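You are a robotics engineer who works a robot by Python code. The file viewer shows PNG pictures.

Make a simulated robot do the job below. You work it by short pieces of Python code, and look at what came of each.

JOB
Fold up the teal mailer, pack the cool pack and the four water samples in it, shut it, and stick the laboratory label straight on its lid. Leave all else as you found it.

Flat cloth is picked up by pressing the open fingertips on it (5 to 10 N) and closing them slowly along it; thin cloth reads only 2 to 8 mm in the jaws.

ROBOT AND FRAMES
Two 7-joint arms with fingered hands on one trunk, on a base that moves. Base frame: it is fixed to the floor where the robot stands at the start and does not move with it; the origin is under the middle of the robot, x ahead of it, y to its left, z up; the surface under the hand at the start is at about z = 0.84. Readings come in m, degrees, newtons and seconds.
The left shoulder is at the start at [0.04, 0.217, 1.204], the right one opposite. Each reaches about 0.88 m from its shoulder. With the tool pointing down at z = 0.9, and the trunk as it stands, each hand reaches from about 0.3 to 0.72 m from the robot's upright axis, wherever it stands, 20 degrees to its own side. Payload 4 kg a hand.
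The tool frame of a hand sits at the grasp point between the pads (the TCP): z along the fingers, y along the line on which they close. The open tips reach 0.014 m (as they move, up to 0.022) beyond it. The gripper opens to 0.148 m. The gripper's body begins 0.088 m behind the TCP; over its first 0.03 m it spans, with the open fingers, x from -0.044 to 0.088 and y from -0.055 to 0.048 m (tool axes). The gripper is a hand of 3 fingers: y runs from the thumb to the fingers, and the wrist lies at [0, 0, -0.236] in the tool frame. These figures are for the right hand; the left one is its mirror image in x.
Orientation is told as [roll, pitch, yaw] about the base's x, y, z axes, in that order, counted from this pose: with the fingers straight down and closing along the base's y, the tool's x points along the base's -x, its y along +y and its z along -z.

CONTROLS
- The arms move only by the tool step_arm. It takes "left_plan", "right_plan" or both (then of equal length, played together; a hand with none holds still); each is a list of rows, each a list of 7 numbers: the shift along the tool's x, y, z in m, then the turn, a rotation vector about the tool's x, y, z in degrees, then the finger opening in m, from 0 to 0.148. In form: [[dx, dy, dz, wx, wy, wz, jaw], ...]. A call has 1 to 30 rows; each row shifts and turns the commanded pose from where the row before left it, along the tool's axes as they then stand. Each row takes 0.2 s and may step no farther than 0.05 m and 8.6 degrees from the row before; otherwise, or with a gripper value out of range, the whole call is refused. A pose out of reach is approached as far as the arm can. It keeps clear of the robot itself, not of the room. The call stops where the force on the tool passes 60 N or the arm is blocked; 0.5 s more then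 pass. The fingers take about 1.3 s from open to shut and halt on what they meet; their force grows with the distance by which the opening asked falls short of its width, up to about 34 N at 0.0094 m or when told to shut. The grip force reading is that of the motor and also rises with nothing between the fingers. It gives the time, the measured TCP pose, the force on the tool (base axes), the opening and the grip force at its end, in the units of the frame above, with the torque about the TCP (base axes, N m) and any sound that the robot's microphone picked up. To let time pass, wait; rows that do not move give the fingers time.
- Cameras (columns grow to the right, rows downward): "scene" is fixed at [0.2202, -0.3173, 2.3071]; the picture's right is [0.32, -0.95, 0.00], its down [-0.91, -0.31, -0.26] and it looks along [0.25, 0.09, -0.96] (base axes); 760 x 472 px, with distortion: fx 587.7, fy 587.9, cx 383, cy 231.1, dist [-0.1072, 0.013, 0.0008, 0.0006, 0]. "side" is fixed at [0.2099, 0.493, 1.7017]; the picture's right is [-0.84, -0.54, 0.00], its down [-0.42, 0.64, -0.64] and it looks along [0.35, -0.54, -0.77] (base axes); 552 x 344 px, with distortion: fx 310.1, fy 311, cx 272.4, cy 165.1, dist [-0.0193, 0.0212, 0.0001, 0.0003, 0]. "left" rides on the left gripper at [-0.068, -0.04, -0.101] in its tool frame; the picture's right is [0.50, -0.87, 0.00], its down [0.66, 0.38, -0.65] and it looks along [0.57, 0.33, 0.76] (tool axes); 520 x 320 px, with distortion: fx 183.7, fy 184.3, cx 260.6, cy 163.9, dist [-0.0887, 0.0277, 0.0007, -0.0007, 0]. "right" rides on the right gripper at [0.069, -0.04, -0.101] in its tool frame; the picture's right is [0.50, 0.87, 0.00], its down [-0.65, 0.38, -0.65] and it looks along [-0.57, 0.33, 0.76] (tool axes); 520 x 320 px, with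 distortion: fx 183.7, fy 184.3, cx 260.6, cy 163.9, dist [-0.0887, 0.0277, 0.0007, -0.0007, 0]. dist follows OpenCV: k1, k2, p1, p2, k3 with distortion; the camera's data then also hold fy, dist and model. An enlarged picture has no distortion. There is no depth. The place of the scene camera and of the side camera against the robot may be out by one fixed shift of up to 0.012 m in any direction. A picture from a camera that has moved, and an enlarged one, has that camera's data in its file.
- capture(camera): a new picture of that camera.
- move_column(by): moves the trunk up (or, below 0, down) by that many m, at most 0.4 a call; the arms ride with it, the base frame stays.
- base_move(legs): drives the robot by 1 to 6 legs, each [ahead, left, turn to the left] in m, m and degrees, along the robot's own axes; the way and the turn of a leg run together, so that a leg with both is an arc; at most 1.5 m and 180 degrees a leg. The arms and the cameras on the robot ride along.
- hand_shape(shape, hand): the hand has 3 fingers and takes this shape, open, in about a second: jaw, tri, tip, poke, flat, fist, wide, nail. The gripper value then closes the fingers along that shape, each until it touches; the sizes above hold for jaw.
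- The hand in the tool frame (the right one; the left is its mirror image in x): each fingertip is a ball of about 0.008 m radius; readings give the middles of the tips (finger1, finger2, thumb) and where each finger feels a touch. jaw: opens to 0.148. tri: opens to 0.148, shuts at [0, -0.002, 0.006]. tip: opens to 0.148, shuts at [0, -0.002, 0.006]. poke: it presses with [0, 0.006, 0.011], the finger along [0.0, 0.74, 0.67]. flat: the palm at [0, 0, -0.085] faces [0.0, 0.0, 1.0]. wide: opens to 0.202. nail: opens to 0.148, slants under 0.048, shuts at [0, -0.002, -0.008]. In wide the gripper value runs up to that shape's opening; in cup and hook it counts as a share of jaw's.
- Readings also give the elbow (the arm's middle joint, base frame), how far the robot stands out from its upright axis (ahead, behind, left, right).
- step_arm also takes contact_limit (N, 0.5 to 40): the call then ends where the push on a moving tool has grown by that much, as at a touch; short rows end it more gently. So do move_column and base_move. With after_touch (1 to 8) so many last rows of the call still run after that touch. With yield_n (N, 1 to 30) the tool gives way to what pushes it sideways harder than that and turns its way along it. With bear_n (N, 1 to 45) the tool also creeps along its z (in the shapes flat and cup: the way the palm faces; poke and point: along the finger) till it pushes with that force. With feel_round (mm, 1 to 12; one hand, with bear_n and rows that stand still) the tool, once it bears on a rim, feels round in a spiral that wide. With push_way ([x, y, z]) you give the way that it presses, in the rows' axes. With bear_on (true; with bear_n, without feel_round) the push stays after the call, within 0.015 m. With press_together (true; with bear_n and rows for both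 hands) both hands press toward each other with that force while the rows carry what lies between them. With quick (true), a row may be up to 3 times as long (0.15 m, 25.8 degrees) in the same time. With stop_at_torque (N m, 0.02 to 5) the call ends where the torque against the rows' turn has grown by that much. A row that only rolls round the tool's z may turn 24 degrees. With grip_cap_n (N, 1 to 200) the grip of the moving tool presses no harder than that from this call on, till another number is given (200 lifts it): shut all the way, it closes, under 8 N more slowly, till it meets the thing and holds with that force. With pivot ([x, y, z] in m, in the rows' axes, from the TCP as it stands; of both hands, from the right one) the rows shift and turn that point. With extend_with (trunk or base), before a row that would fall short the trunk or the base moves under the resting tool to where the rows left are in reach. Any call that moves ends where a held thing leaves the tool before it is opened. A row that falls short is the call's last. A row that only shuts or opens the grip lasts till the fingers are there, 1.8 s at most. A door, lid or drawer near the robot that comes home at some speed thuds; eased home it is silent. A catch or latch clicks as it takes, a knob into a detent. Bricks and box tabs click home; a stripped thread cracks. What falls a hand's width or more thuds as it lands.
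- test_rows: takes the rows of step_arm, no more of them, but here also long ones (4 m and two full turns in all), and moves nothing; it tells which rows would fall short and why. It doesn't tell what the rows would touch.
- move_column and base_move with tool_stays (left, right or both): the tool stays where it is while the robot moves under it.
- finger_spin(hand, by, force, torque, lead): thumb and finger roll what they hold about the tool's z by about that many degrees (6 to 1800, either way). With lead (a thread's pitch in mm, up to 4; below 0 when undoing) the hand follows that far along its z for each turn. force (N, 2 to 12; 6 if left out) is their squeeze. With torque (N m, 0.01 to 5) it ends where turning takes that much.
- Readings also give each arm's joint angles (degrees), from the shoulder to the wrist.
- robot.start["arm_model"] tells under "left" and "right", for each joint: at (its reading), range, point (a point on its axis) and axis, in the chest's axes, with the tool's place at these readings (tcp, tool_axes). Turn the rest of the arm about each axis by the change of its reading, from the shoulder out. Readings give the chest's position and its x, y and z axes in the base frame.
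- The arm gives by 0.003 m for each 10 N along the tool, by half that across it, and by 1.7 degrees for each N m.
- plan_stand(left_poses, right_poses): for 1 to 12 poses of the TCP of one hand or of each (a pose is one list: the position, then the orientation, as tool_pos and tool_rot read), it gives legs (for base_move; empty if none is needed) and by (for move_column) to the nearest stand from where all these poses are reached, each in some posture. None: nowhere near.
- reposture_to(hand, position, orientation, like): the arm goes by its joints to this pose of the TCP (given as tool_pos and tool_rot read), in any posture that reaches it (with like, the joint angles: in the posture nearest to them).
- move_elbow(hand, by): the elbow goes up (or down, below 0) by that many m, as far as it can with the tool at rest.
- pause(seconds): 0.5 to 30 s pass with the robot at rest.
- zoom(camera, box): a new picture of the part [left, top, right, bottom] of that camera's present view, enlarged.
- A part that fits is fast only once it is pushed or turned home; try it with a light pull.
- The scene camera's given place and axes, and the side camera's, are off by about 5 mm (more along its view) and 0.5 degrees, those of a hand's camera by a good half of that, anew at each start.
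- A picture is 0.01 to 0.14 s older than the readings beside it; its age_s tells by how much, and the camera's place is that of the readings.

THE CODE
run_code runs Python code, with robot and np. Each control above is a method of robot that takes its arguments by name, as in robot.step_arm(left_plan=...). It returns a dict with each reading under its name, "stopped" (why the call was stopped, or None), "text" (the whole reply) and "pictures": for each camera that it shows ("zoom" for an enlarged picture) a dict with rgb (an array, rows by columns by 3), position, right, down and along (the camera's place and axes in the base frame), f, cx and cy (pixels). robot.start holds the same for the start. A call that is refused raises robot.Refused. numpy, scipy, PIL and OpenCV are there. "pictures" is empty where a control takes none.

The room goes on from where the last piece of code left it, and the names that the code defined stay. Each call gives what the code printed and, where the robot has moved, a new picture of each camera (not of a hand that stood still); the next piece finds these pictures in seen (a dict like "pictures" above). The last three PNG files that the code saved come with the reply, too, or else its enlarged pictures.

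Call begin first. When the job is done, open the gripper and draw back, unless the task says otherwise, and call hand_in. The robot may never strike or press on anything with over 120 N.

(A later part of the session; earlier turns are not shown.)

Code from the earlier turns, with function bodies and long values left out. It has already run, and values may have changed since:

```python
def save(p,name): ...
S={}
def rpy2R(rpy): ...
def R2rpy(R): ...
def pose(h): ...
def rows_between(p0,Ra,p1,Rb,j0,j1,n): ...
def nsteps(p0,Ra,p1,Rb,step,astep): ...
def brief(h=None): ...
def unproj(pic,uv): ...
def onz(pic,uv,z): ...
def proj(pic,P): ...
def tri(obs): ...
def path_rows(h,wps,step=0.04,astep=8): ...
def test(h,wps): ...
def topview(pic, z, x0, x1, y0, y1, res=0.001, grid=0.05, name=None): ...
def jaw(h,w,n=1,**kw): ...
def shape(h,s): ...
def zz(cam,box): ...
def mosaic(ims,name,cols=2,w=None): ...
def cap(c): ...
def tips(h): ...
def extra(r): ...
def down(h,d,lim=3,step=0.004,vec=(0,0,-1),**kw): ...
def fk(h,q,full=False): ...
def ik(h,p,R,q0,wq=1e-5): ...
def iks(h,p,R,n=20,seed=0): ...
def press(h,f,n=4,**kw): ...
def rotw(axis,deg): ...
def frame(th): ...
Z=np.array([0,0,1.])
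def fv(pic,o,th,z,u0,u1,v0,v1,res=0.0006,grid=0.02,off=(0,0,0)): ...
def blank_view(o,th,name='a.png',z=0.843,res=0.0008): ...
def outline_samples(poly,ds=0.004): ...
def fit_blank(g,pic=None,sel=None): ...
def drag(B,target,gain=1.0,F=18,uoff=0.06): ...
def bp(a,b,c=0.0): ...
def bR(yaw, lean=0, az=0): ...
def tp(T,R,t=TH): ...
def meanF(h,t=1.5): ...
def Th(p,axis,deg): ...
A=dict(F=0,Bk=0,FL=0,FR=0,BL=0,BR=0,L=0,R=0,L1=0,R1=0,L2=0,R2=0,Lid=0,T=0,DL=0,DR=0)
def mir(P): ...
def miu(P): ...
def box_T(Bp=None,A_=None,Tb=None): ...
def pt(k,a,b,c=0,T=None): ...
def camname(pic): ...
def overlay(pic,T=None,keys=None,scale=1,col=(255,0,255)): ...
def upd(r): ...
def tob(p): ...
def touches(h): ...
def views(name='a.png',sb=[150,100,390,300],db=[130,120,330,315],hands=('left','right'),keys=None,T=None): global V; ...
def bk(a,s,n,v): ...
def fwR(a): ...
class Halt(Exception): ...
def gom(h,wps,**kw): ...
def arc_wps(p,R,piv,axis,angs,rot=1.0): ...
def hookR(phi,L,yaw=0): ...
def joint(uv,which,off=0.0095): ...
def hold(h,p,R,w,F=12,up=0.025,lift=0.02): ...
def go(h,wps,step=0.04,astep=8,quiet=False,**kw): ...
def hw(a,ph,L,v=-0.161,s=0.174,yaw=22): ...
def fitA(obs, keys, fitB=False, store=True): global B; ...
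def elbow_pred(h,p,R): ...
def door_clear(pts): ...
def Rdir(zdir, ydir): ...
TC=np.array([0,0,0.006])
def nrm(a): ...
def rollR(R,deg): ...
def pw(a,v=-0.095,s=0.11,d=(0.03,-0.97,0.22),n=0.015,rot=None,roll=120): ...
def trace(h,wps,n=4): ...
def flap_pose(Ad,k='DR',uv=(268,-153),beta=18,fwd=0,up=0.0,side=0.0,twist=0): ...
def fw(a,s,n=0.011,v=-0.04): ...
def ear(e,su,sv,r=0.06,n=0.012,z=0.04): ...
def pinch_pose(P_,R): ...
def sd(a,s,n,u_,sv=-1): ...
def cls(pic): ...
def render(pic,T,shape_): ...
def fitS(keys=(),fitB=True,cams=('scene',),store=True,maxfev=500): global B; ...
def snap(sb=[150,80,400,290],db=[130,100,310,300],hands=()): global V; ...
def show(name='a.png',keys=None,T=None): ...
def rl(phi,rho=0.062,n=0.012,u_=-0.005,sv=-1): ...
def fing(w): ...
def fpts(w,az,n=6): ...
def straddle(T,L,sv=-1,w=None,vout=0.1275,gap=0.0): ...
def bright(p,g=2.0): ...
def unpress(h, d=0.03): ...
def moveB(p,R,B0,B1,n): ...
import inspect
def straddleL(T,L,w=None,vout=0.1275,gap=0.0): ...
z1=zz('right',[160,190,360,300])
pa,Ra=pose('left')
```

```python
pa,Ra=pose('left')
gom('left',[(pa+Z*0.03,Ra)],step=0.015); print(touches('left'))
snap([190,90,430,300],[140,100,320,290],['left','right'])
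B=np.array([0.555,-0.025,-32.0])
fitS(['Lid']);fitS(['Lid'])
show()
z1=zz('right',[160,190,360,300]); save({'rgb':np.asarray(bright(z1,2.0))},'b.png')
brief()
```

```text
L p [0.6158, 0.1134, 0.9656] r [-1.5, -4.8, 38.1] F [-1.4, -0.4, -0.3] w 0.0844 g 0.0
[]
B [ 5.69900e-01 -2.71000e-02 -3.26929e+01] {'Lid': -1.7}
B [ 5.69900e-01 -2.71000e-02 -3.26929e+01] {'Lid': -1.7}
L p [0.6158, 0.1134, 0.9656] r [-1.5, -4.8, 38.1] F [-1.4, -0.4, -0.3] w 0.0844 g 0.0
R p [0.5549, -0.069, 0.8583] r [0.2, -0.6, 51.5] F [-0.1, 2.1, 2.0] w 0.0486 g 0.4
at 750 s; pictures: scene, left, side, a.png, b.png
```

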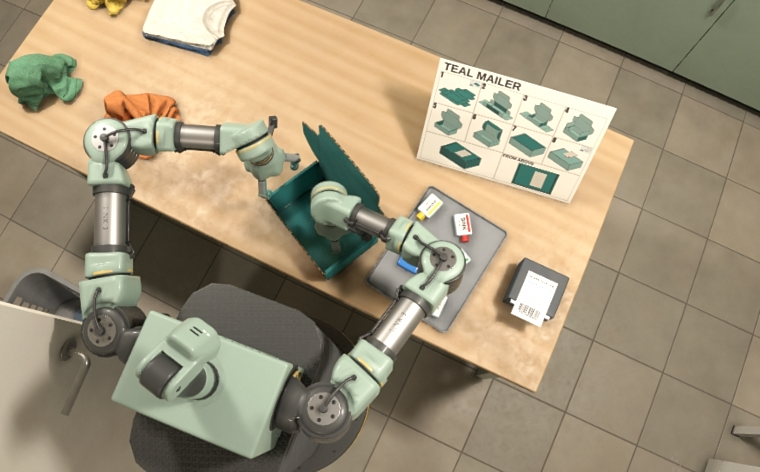

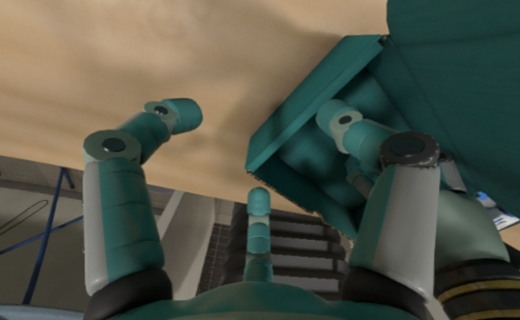

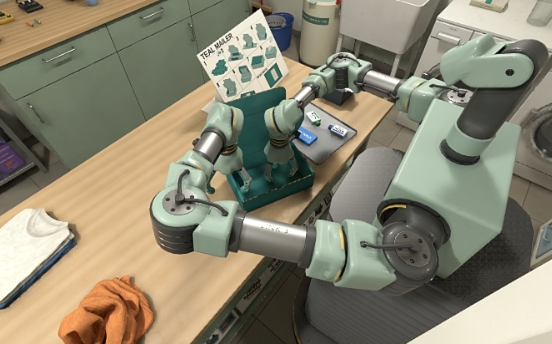

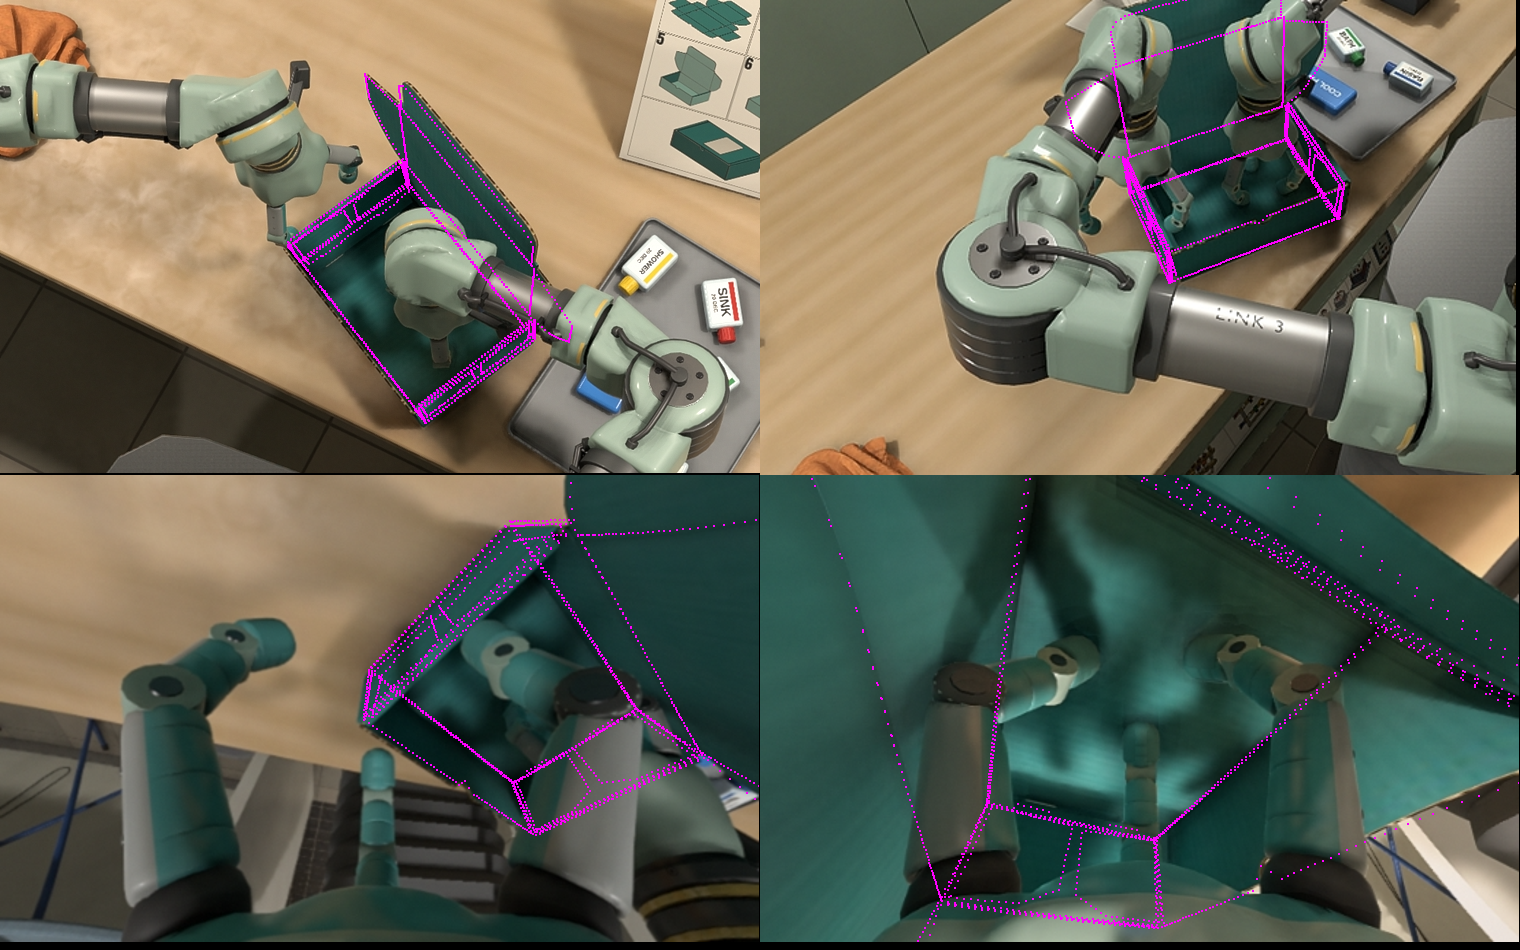

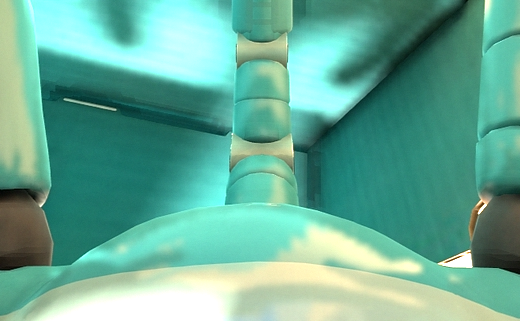

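```python
pa,Ra=pose('left')
gom('left',[(np.array([0.56,0.22,1.01]),[0,0,100],0.046)])
unpress('right',0.02)
pa,Ra=pose('right')
gom('right',[(pa+Z*0.085,Ra,0.055)],step=0.02)
Rp=bR(90)
gom('right',[(bp(-0.081-0.008,0.0,0.115),Rp,0.055)])
snap([190,90,430,300],[140,100,320,290],['right'])
fitS(['Lid']); show()
```

```text
L p [0.5568, 0.2205, 1.0101] r [-0.2, 0.1, 100.3] F [0.2, -0.7, -0.6] w 0.0448 g 0.1
R p [0.5548, -0.0683, 0.9621] r [0.3, -0.6, 51.5] F [0.2, 0.6, -0.7] w 0.0558 g 0.1
R p [0.4948, 0.0206, 0.9579] r [-0.1, -0.2, 57.3] F [0.9, -0.2, 0.5] w 0.056 g 0.1
B [ 5.70300e-01 -2.56000e-02 -3.28736e+01] {'Lid': -1.9}
at 755 s; pictures: scene, right, left, side, a.png
```

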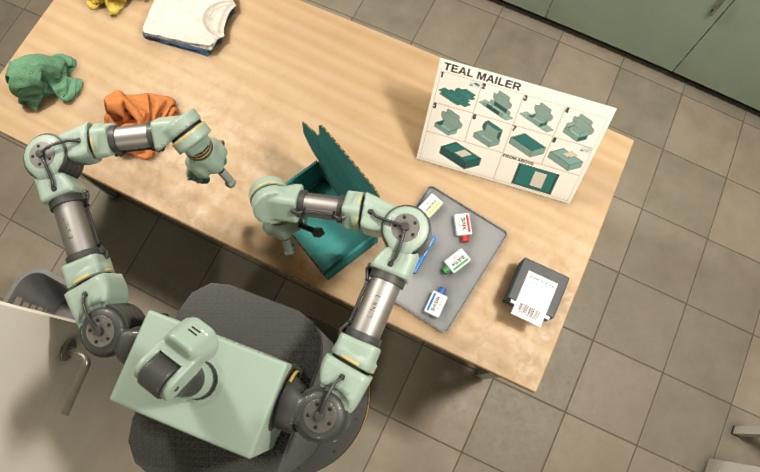

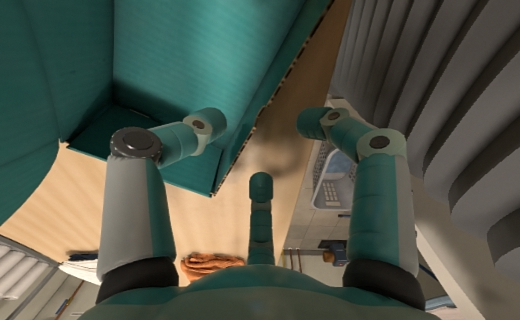

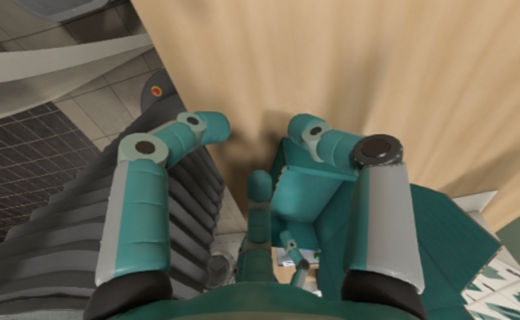

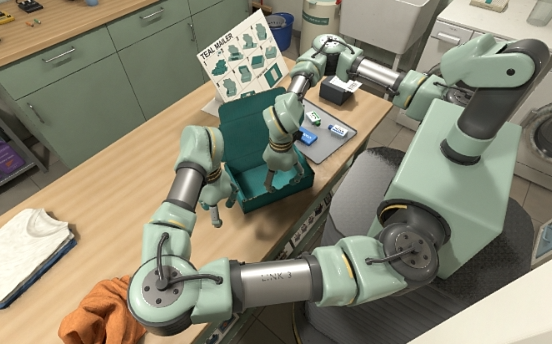

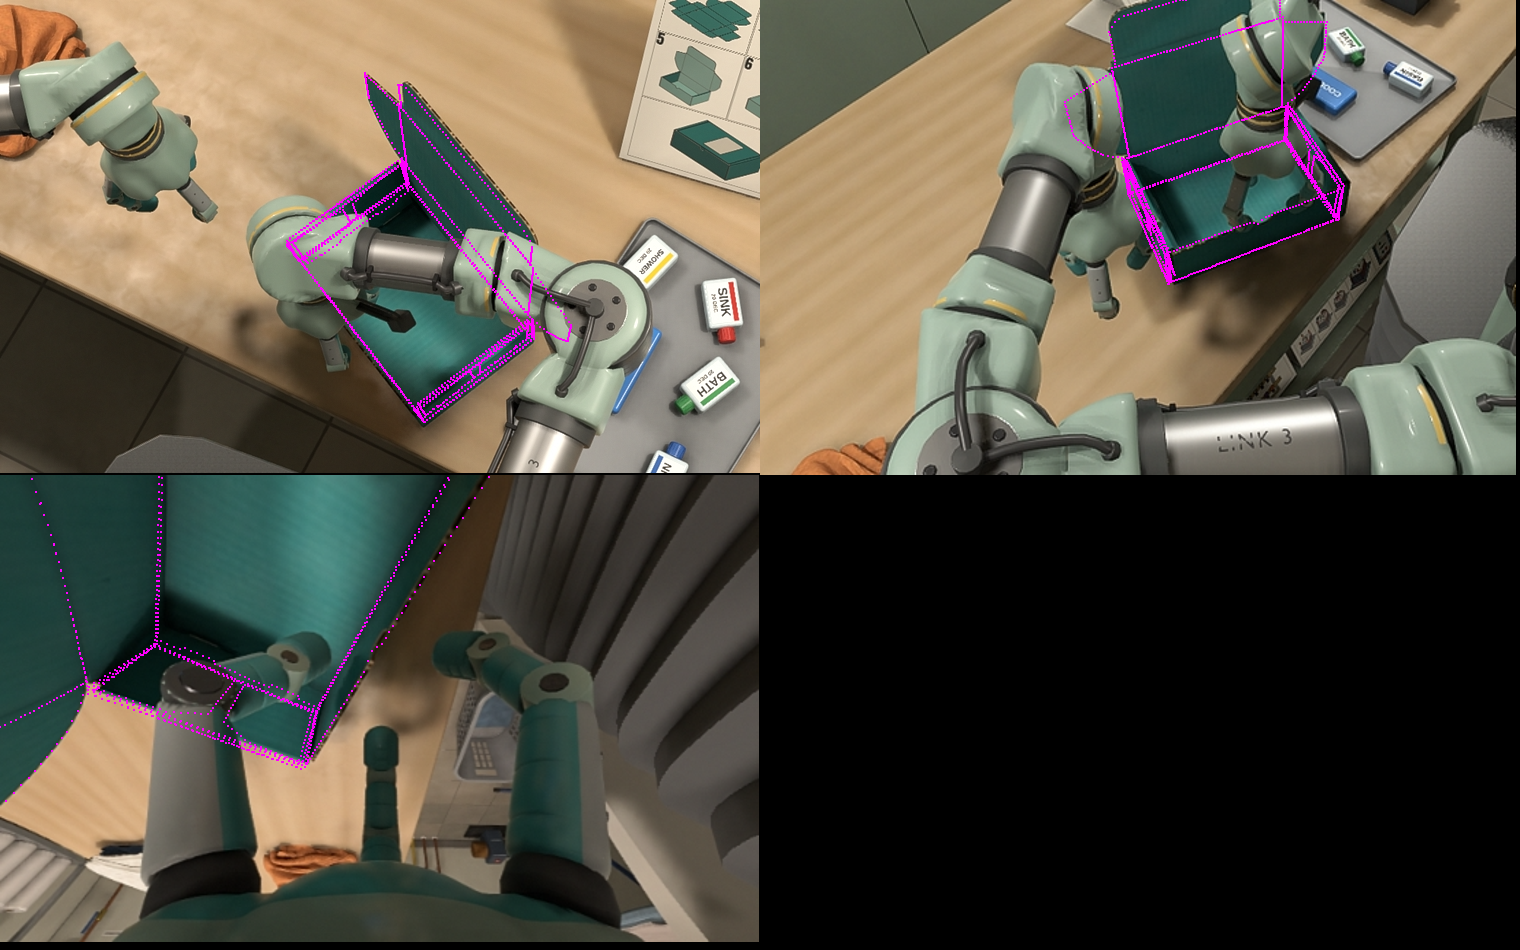

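```python
Rp=bR(90)
gom('right',[(bp(-0.089,0.0,0.058),Rp,0.055)],step=0.015,contact_limit=5)
r=go('right',[(bp(-0.083,0.0,0.058),Rp,0.0,6)],grip_cap_n=14); r=jaw('right',0,3); brief('right'); print(touches('right'))
def carry(h,Bn,lift=0.003,step=0.012,astep=4):
    global B
    pa,Ra=pose(h); Rz=rotw(Z,Bn[2]-B[2]); wl=[]
    for t in np.linspace(0,1,6)[1:]:
        Bt=B+(np.array(Bn)-B)*t; Rz=rotw(Z,Bt[2]-B[2])
        wl.append((np.r_[Bt[:2],0]+Rz@(pa-np.r_[B[:2],0])+Z*lift,Rz@Ra))
    wl.append((wl[-1][0]-Z*lift,wl[-1][1]))
    gom(h,[(pa+Z*lift,Ra)]+wl,step=step,astep=astep); B=np.array(Bn,float)
carry('right',[0.575,0.01,-5.0],lift=0.001)
snap([190,90,430,300],[140,100,320,290],['right'])
fitS(['Lid']); show()
```

```text
R p [0.4963, 0.0221, 0.9014] r [-0.1, 0.0, 57.4] F [-0.9, 0.6, 0.4] w 0.056 g 0.0
R p [0.4994, 0.02, 0.9002] r [0.0, 0.0, 57.0] F [0.1, 0.1, 0.6] w 0.0046 g 0.1
R p [0.4996, 0.0198, 0.8999] r [-0.1, 0.1, 57.0] F [0.5, -0.8, -0.4] w 0.0026 g 13.8
[[-86.6, -3.2, 51.5], [-85.8, 2.3, 50.9], [-80.3, -0.2, 51.3]]
R p [0.4916, 0.0189, 0.9001] r [0.3, 0.1, 84.6] F [0.2, -0.1, -0.4] w 0.0022 g 14.2
B [ 5.71700e-01 -1.52000e-02 -2.04342e+01] {'Lid': -2.7}
at 764 s; pictures: scene, right, side, a.png
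```

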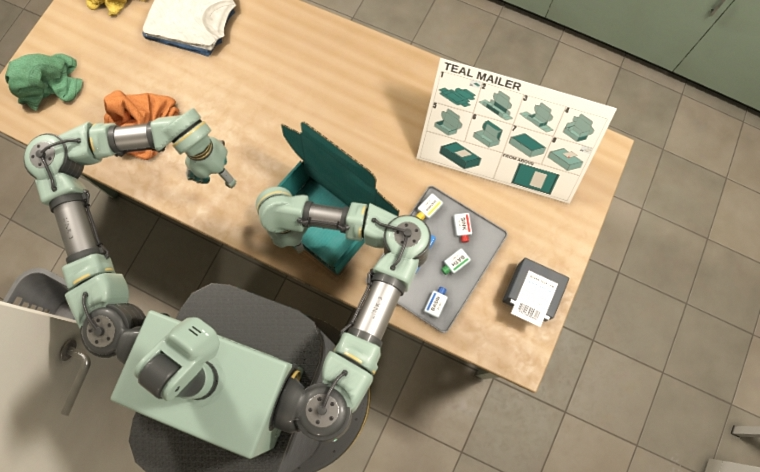

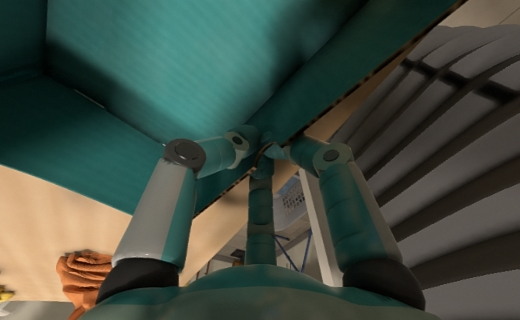

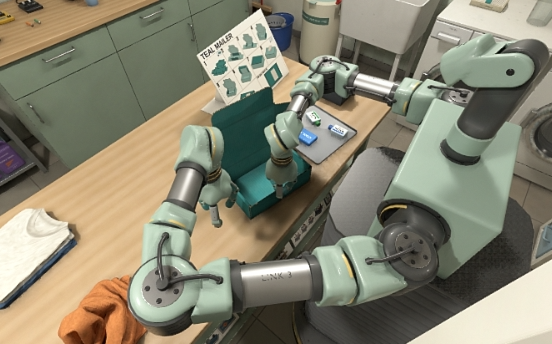

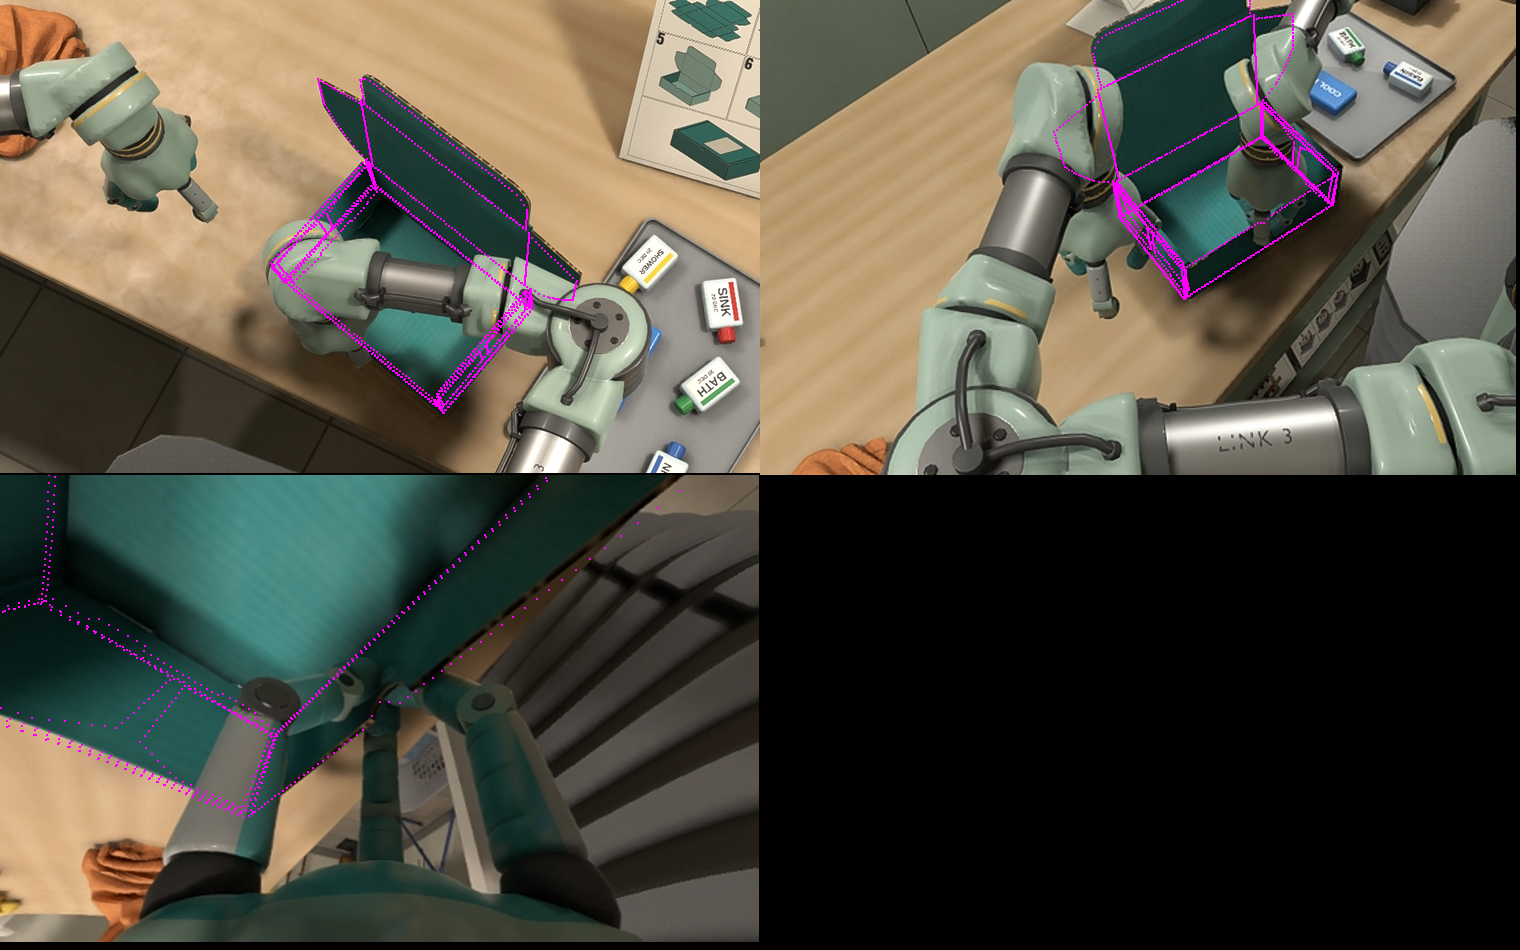

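```python
carry('right',[0.575,0.008,-2.0],lift=0.001)
snap([190,90,430,300],[140,100,320,290],['right'])
fitS(['Lid']); show()
print(touches('right'))
```

```text
R p [0.489, 0.0143, 0.9013] r [0.1, -0.1, 103.1] F [0.9, -1.3, 0.0] w 0.0021 g 14.0
B [0.5757 0.0118 1.8208] {'Lid': -3.0}
[[-86.6, 1.2, 53.3], [-88.2, 7.7, 53.7], [-82.7, 6.4, 51.8]]
at 766 s; pictures: scene, right, side, a.png
```

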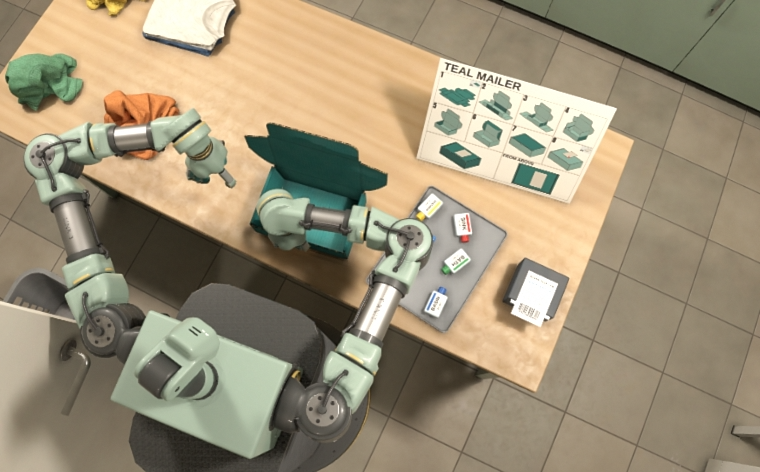

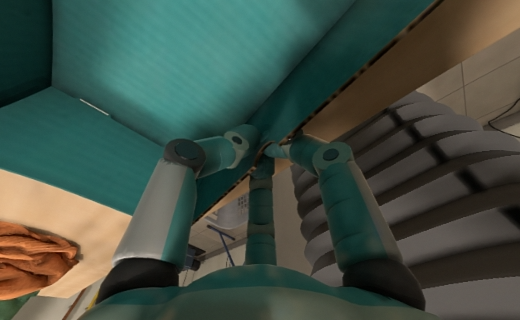

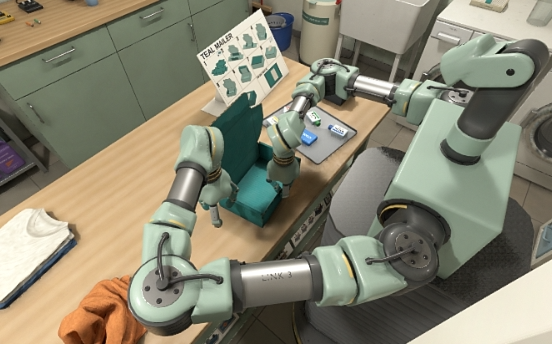

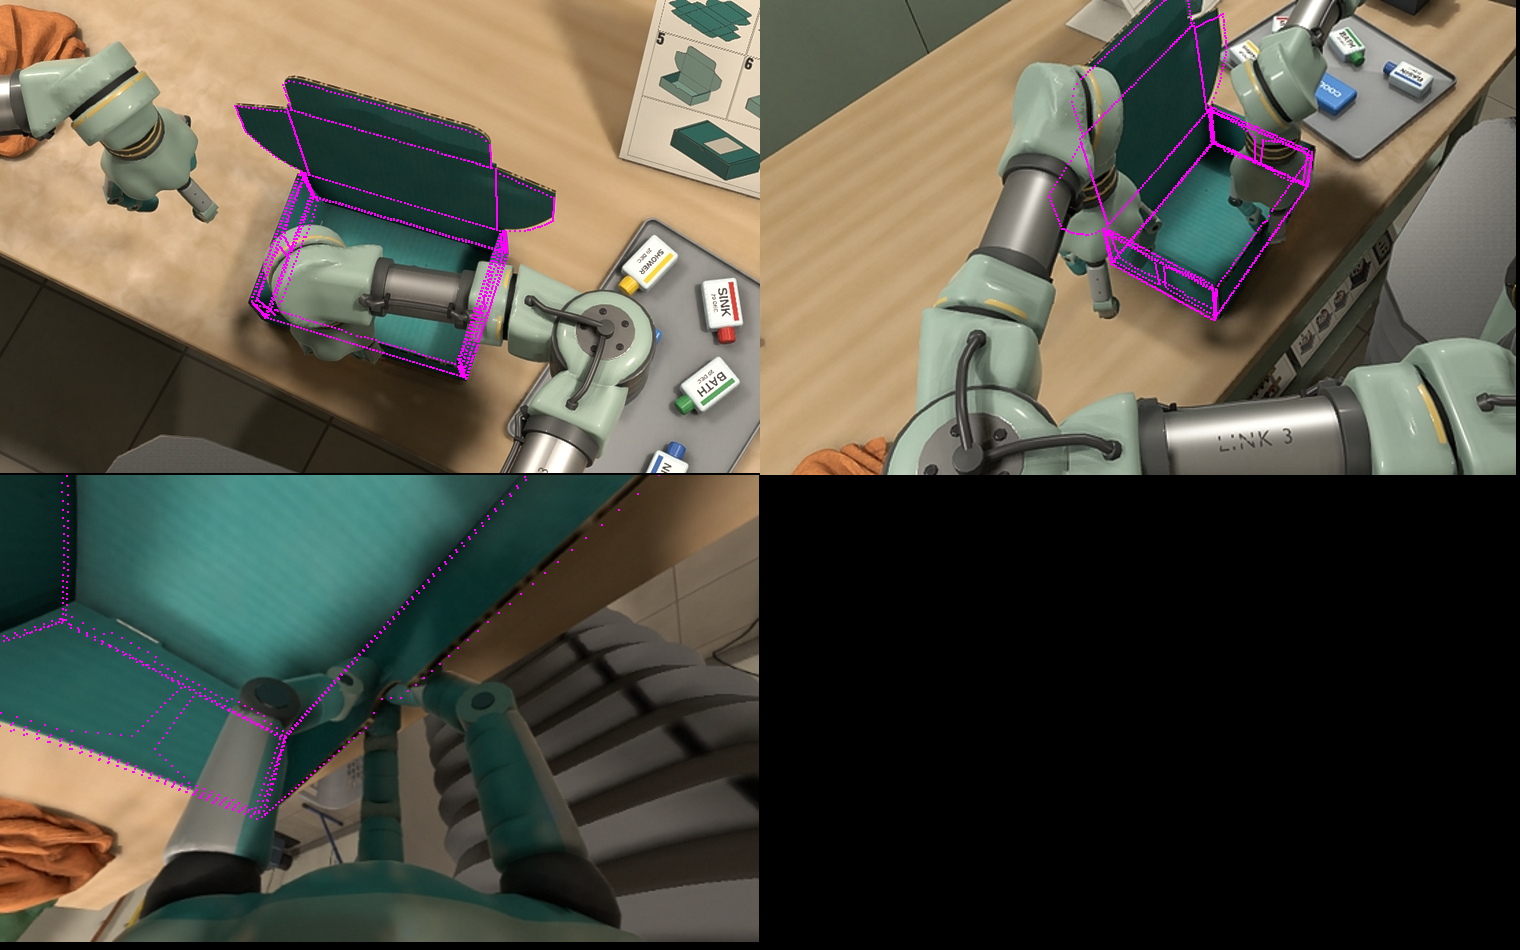

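```python
pa,Ra=pose('right'); uu,vv_=frame(B[2])
gom('right',[(pa-uu*0.004,bR(94),0.04,4)])
pa,Ra=pose('right')
gom('right',[(pa+Z*0.06,Ra,0.04)])
RI=bR(60,32,-90)
gom('right',[(bp(0,0.02,0.11),RI,0.0)],grip_cap_n=200)
snap([190,90,430,300],[140,100,320,290],['right'])
fitS(['Lid'])
RI=bR(60,32,-90); RB=bR(180,25,90)
wb=[tp(bp(0,0.17,0.12),RB,TC)+(0.06,),tp(bp(0,0.158,0.026),RB,TC)+(0.06,)]
for w in wb: print(door_clear(elbow_pred('left',w[0],w[1])[0]))
test('left',wb); test('right',[tp(bp(0,0.06,0.014),RI,TC),tp(bp(0,0.09,0.014),RI,TC)])
show()
```

```text
R p [0.4834, 0.0157, 0.9013] r [0.3, 0.1, 96.0] F [0.0, -0.4, 0.1] w 0.0393 g 0.0
R p [0.4831, 0.0143, 0.9607] r [0.2, 0.1, 96.0] F [-1.2, -0.3, -0.6] w 0.0388 g 0.1
R p [0.5759, 0.031, 0.9526] r [17.2, -27.6, 57.7] F [-0.9, 0.6, 0.1] w 0.0 g 7.0
B [0.5749 0.0134 1.7784] {'Lid': -2.4}
0.1209064546616736
0.12278937441677518
every row is in reach
left fingertips at the last pose, as now bent (base frame): [[0.544, 0.156, 0.875], [0.598, 0.158, 0.875], [0.57, 0.199, 0.856]]
every row is in reach
right fingertips at the last pose, as now bent (base frame): [[0.565, 0.1, 0.854], [0.572, 0.111, 0.861], [0.579, 0.101, 0.855]]
at 770 s; pictures: scene, right, side, a.png
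```

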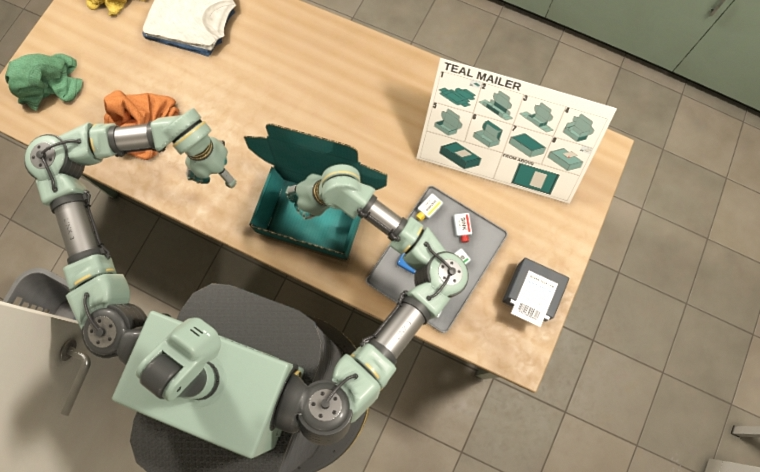

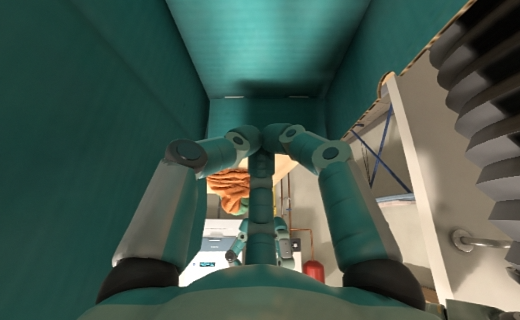

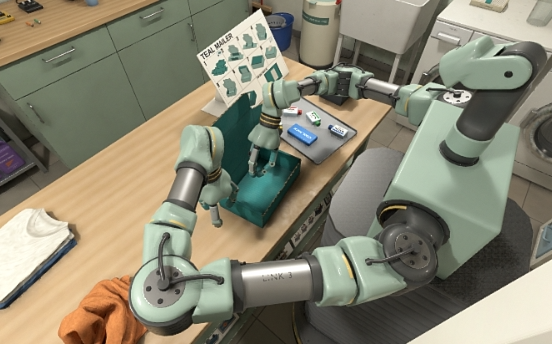

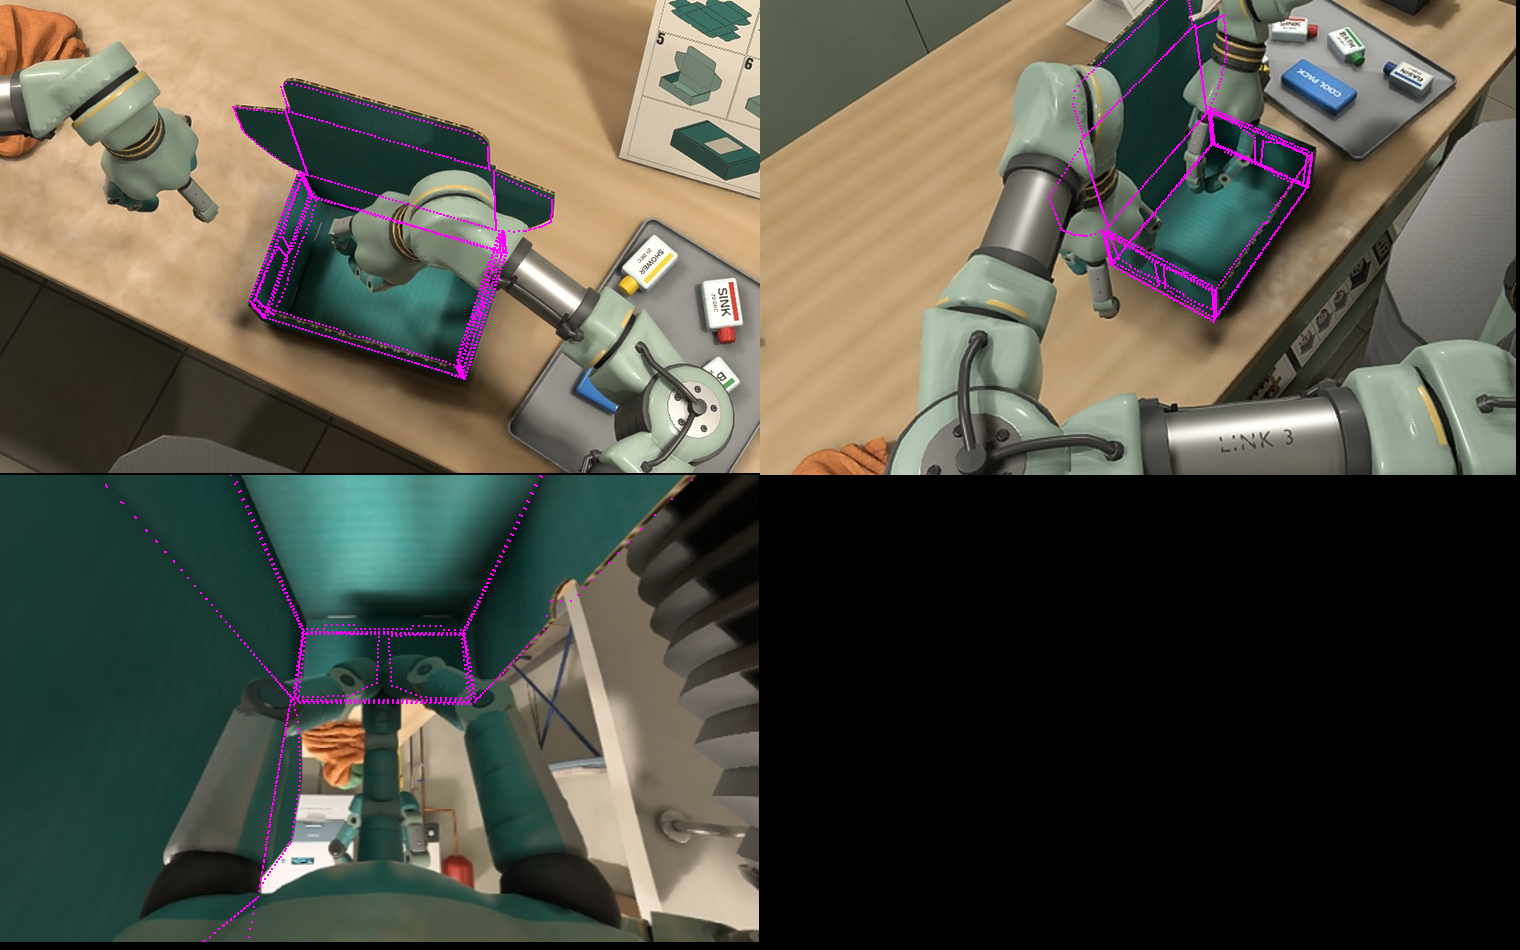

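```python
gom('left',[tp(bp(-0.015,0.19,0.14),RB,TC)+(0.06,)])
gom('left',[tp(bp(0,0.160,0.027),RB,TC)+(0.06,)],step=0.025)
gom('left',[tp(bp(0,0.1515,0.027),RB,TC)+(0.06,)],step=0.004); print(tob(tips('left')).tolist(),touches('left'))
gom('right',[tp(bp(0,0.05,0.05),RI,TC),tp(bp(0,0.055,0.016),RI,TC)],step=0.02); print(tob(tips('right')).tolist(),touches('right'))
V={'right':cap('right')}; z1=zz('right',[130,40,390,200]); save({'rgb':np.asarray(bright(z1,2.0))},'b.png')
```

```text
L p [0.555, 0.2044, 0.988] r [25.0, -0.4, -178.3] F [-0.3, 0.7, 0.1] w 0.0587 g 0.1
L p [0.5714, 0.1787, 0.8751] r [24.9, 0.1, -178.3] F [-0.5, 0.6, -0.5] w 0.0587 g 0.0
L p [0.5703, 0.1653, 0.8758] r [24.9, 0.1, -178.3] F [0.5, 0.3, 0.5] w 0.0587 g 0.1
[[-33.1, 132.9, 34.7], [32.7, 131.9, 35.0], [0.5, 182.9, 11.5]] [None, [45.2, 125.5, 53.3], None]
R p [0.5731, 0.0659, 0.8662] r [17.2, -27.2, 57.5] F [0.3, 0.9, 0.5] w 0.0 g 34.1
[[-5.6, 53.7, 17.0], [-0.6, 59.6, 20.6], [4.4, 52.9, 17.4]] []
at 777 s; pictures: scene, right, left, side, b.png
```

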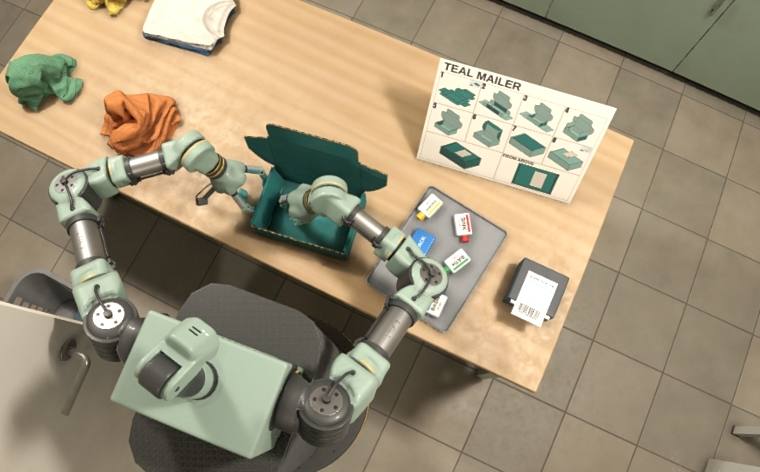

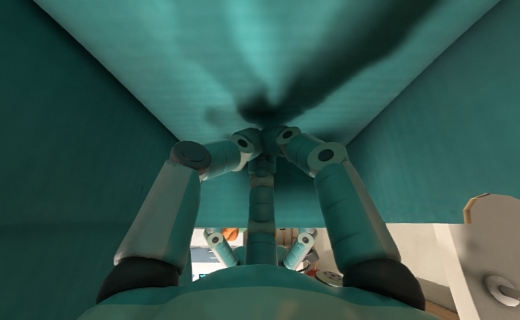

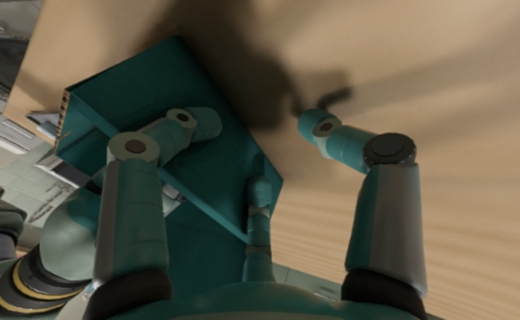

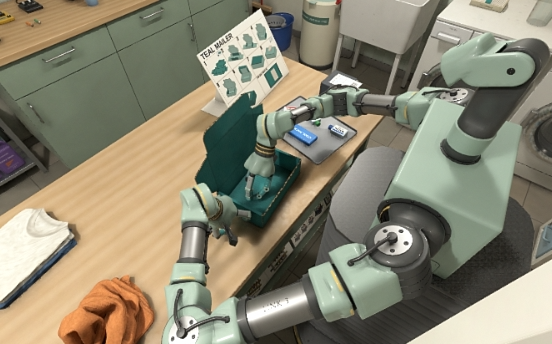

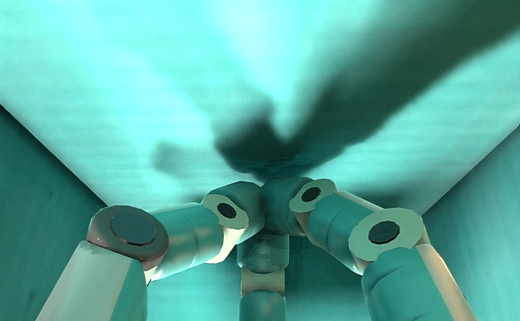

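```python
gom('right',[tp(bp(0,0.062,0.011),RI,TC)],step=0.005,contact_limit=4); print(tob(tips('right')).tolist(),touches('right'))
for v_ in (0.074,0.082,0.087,0.091,0.094):
    r=go('right',[tp(bp(0,v_,0.011),RI,TC)],step=0.004,contact_limit=20,quiet=True)
    print(v_,r['stopped'],r.get('heard'),S['right_contact_force'],S['left_contact_force']); print('   ',tob(tips('right')).tolist(),touches('right'),touches('left'))
    if r['stopped'] or np.linalg.norm(S['right_contact_force'])>16: break
z1=zz('right',[130,60,390,220]); save({'rgb':np.asarray(bright(z1,2.0))},'b.png')
```

```text
R p [0.5723, 0.0716, 0.8585] r [17.2, -27.3, 57.4] F [0.1, -1.7, 4.2] w 0.0 g 33.4
[[-6.2, 59.4, 9.3], [-1.1, 65.3, 12.9], [3.8, 58.6, 9.7]] []
0.074 None None [-0.3, 0.3, -0.2] [-0.1, -0.5, -0.5]
    [[-6.8, 71.8, 9.3], [-1.0, 78.5, 13.5], [3.2, 71.0, 9.7]] [] []
0.082 None None [0.0, 0.5, -0.6] [0.2, 0.2, -0.1]
    [[-4.4, 78.6, 10.6], [-0.6, 85.7, 14.5], [5.6, 77.9, 11.0]] [] []
0.087 None None [0.5, -1.5, 1.9] [0.7, 0.5, 0.5]
    [[-3.4, 86.4, 9.7], [0.6, 93.7, 14.8], [6.6, 85.6, 10.1]] [None, [0.8, 108.7, 34.5], None] []
0.091 None None [1.8, -2.0, 1.7] [0.2, 1.3, 0.1]
    [[-6.9, 89.7, 9.8], [-2.6, 97.1, 13.7], [3.1, 88.8, 10.2]] [None, [-1.8, 111.7, 33.4], None] [[-36.2, 124.2, 34.8], [45.5, 124.6, 53.4], None]
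0.094 None None [-1.7, -4.0, 2.1] [0.5, 3.8, -0.2]
    [[-5.1, 89.7, 10.0], [-2.1, 97.0, 13.9], [4.9, 88.9, 10.5]] [None, [-0.4, 111.8, 33.6], None] [[-46.0, 126.6, 52.9], [44.9, 126.6, 53.0], None]
at 783 s; pictures: scene, right, side, b.png
```

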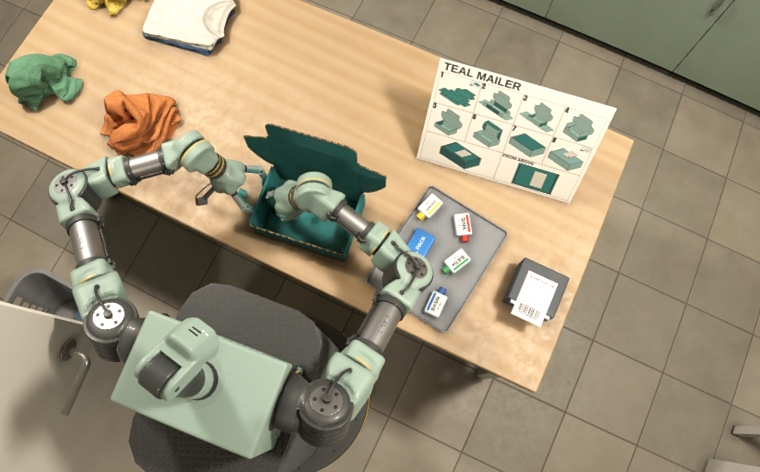

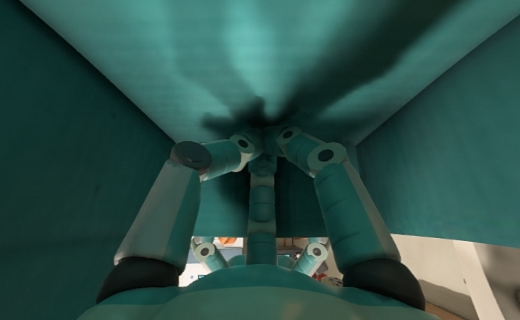

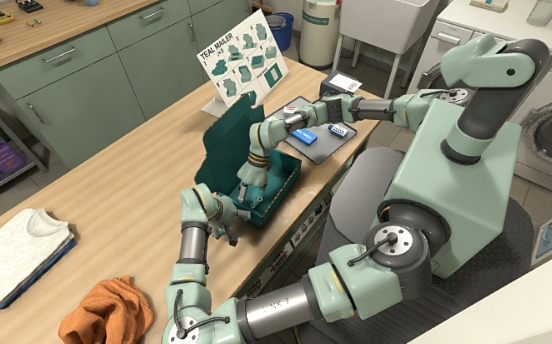

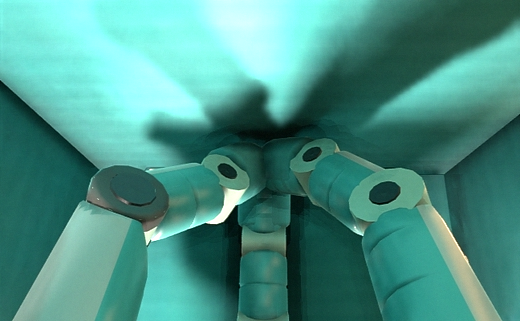

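```python
for v_ in (0.097,0.100,0.103,0.106):
    r=go('right',[tp(bp(0,v_,0.011),RI,TC)],step=0.004,contact_limit=20,quiet=True)
    print(v_,r['stopped'],r.get('heard'),S['right_contact_force'],S['left_contact_force']); print('   ',tob(tips('right')).tolist(),touches('right'),touches('left'))
    if r['stopped'] or np.linalg.norm(S['right_contact_force'])>12: break
z1=zz('right',[130,60,390,220]); save({'rgb':np.asarray(bright(z1,2.0))},'b.png')
snap([230,140,350,250],[170,140,290,260],['left'])
mosaic([bright(V['scene'],2),bright(V['side'],2),bright(V['left'],2.5)],'a.png')
```

```text
0.097 None None [0.2, -7.2, 1.6] [1.5, 6.5, -0.4]
    [[-5.3, 94.1, 9.2], [-2.4, 101.4, 13.1], [4.7, 93.3, 9.7]] [None, [-0.8, 115.1, 34.0], None] [[-44.7, 127.7, 52.8], [36.2, 126.7, 35.3], None]
0.1 None None [0.1, -9.8, 2.7] [0.2, 8.5, 1.0]
    [[-4.7, 97.1, 9.2], [-1.2, 105.1, 14.1], [6.0, 97.0, 10.7]] [None, [1.6, 119.0, 36.3], None] [[-43.1, 127.0, 52.3], [37.4, 127.7, 34.1], None]
0.103 None None [0.7, -13.7, 3.4] [-1.4, 11.7, 0.6]
    [[-5.3, 98.1, 9.3], [-0.4, 105.1, 14.4], [5.3, 97.9, 10.9]] [None, [-0.2, 119.7, 35.5], None] [[-36.2, 129.2, 34.4], [36.4, 130.2, 34.2], None]
at 786 s; pictures: scene, right, left, side, b.png, a.png
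```

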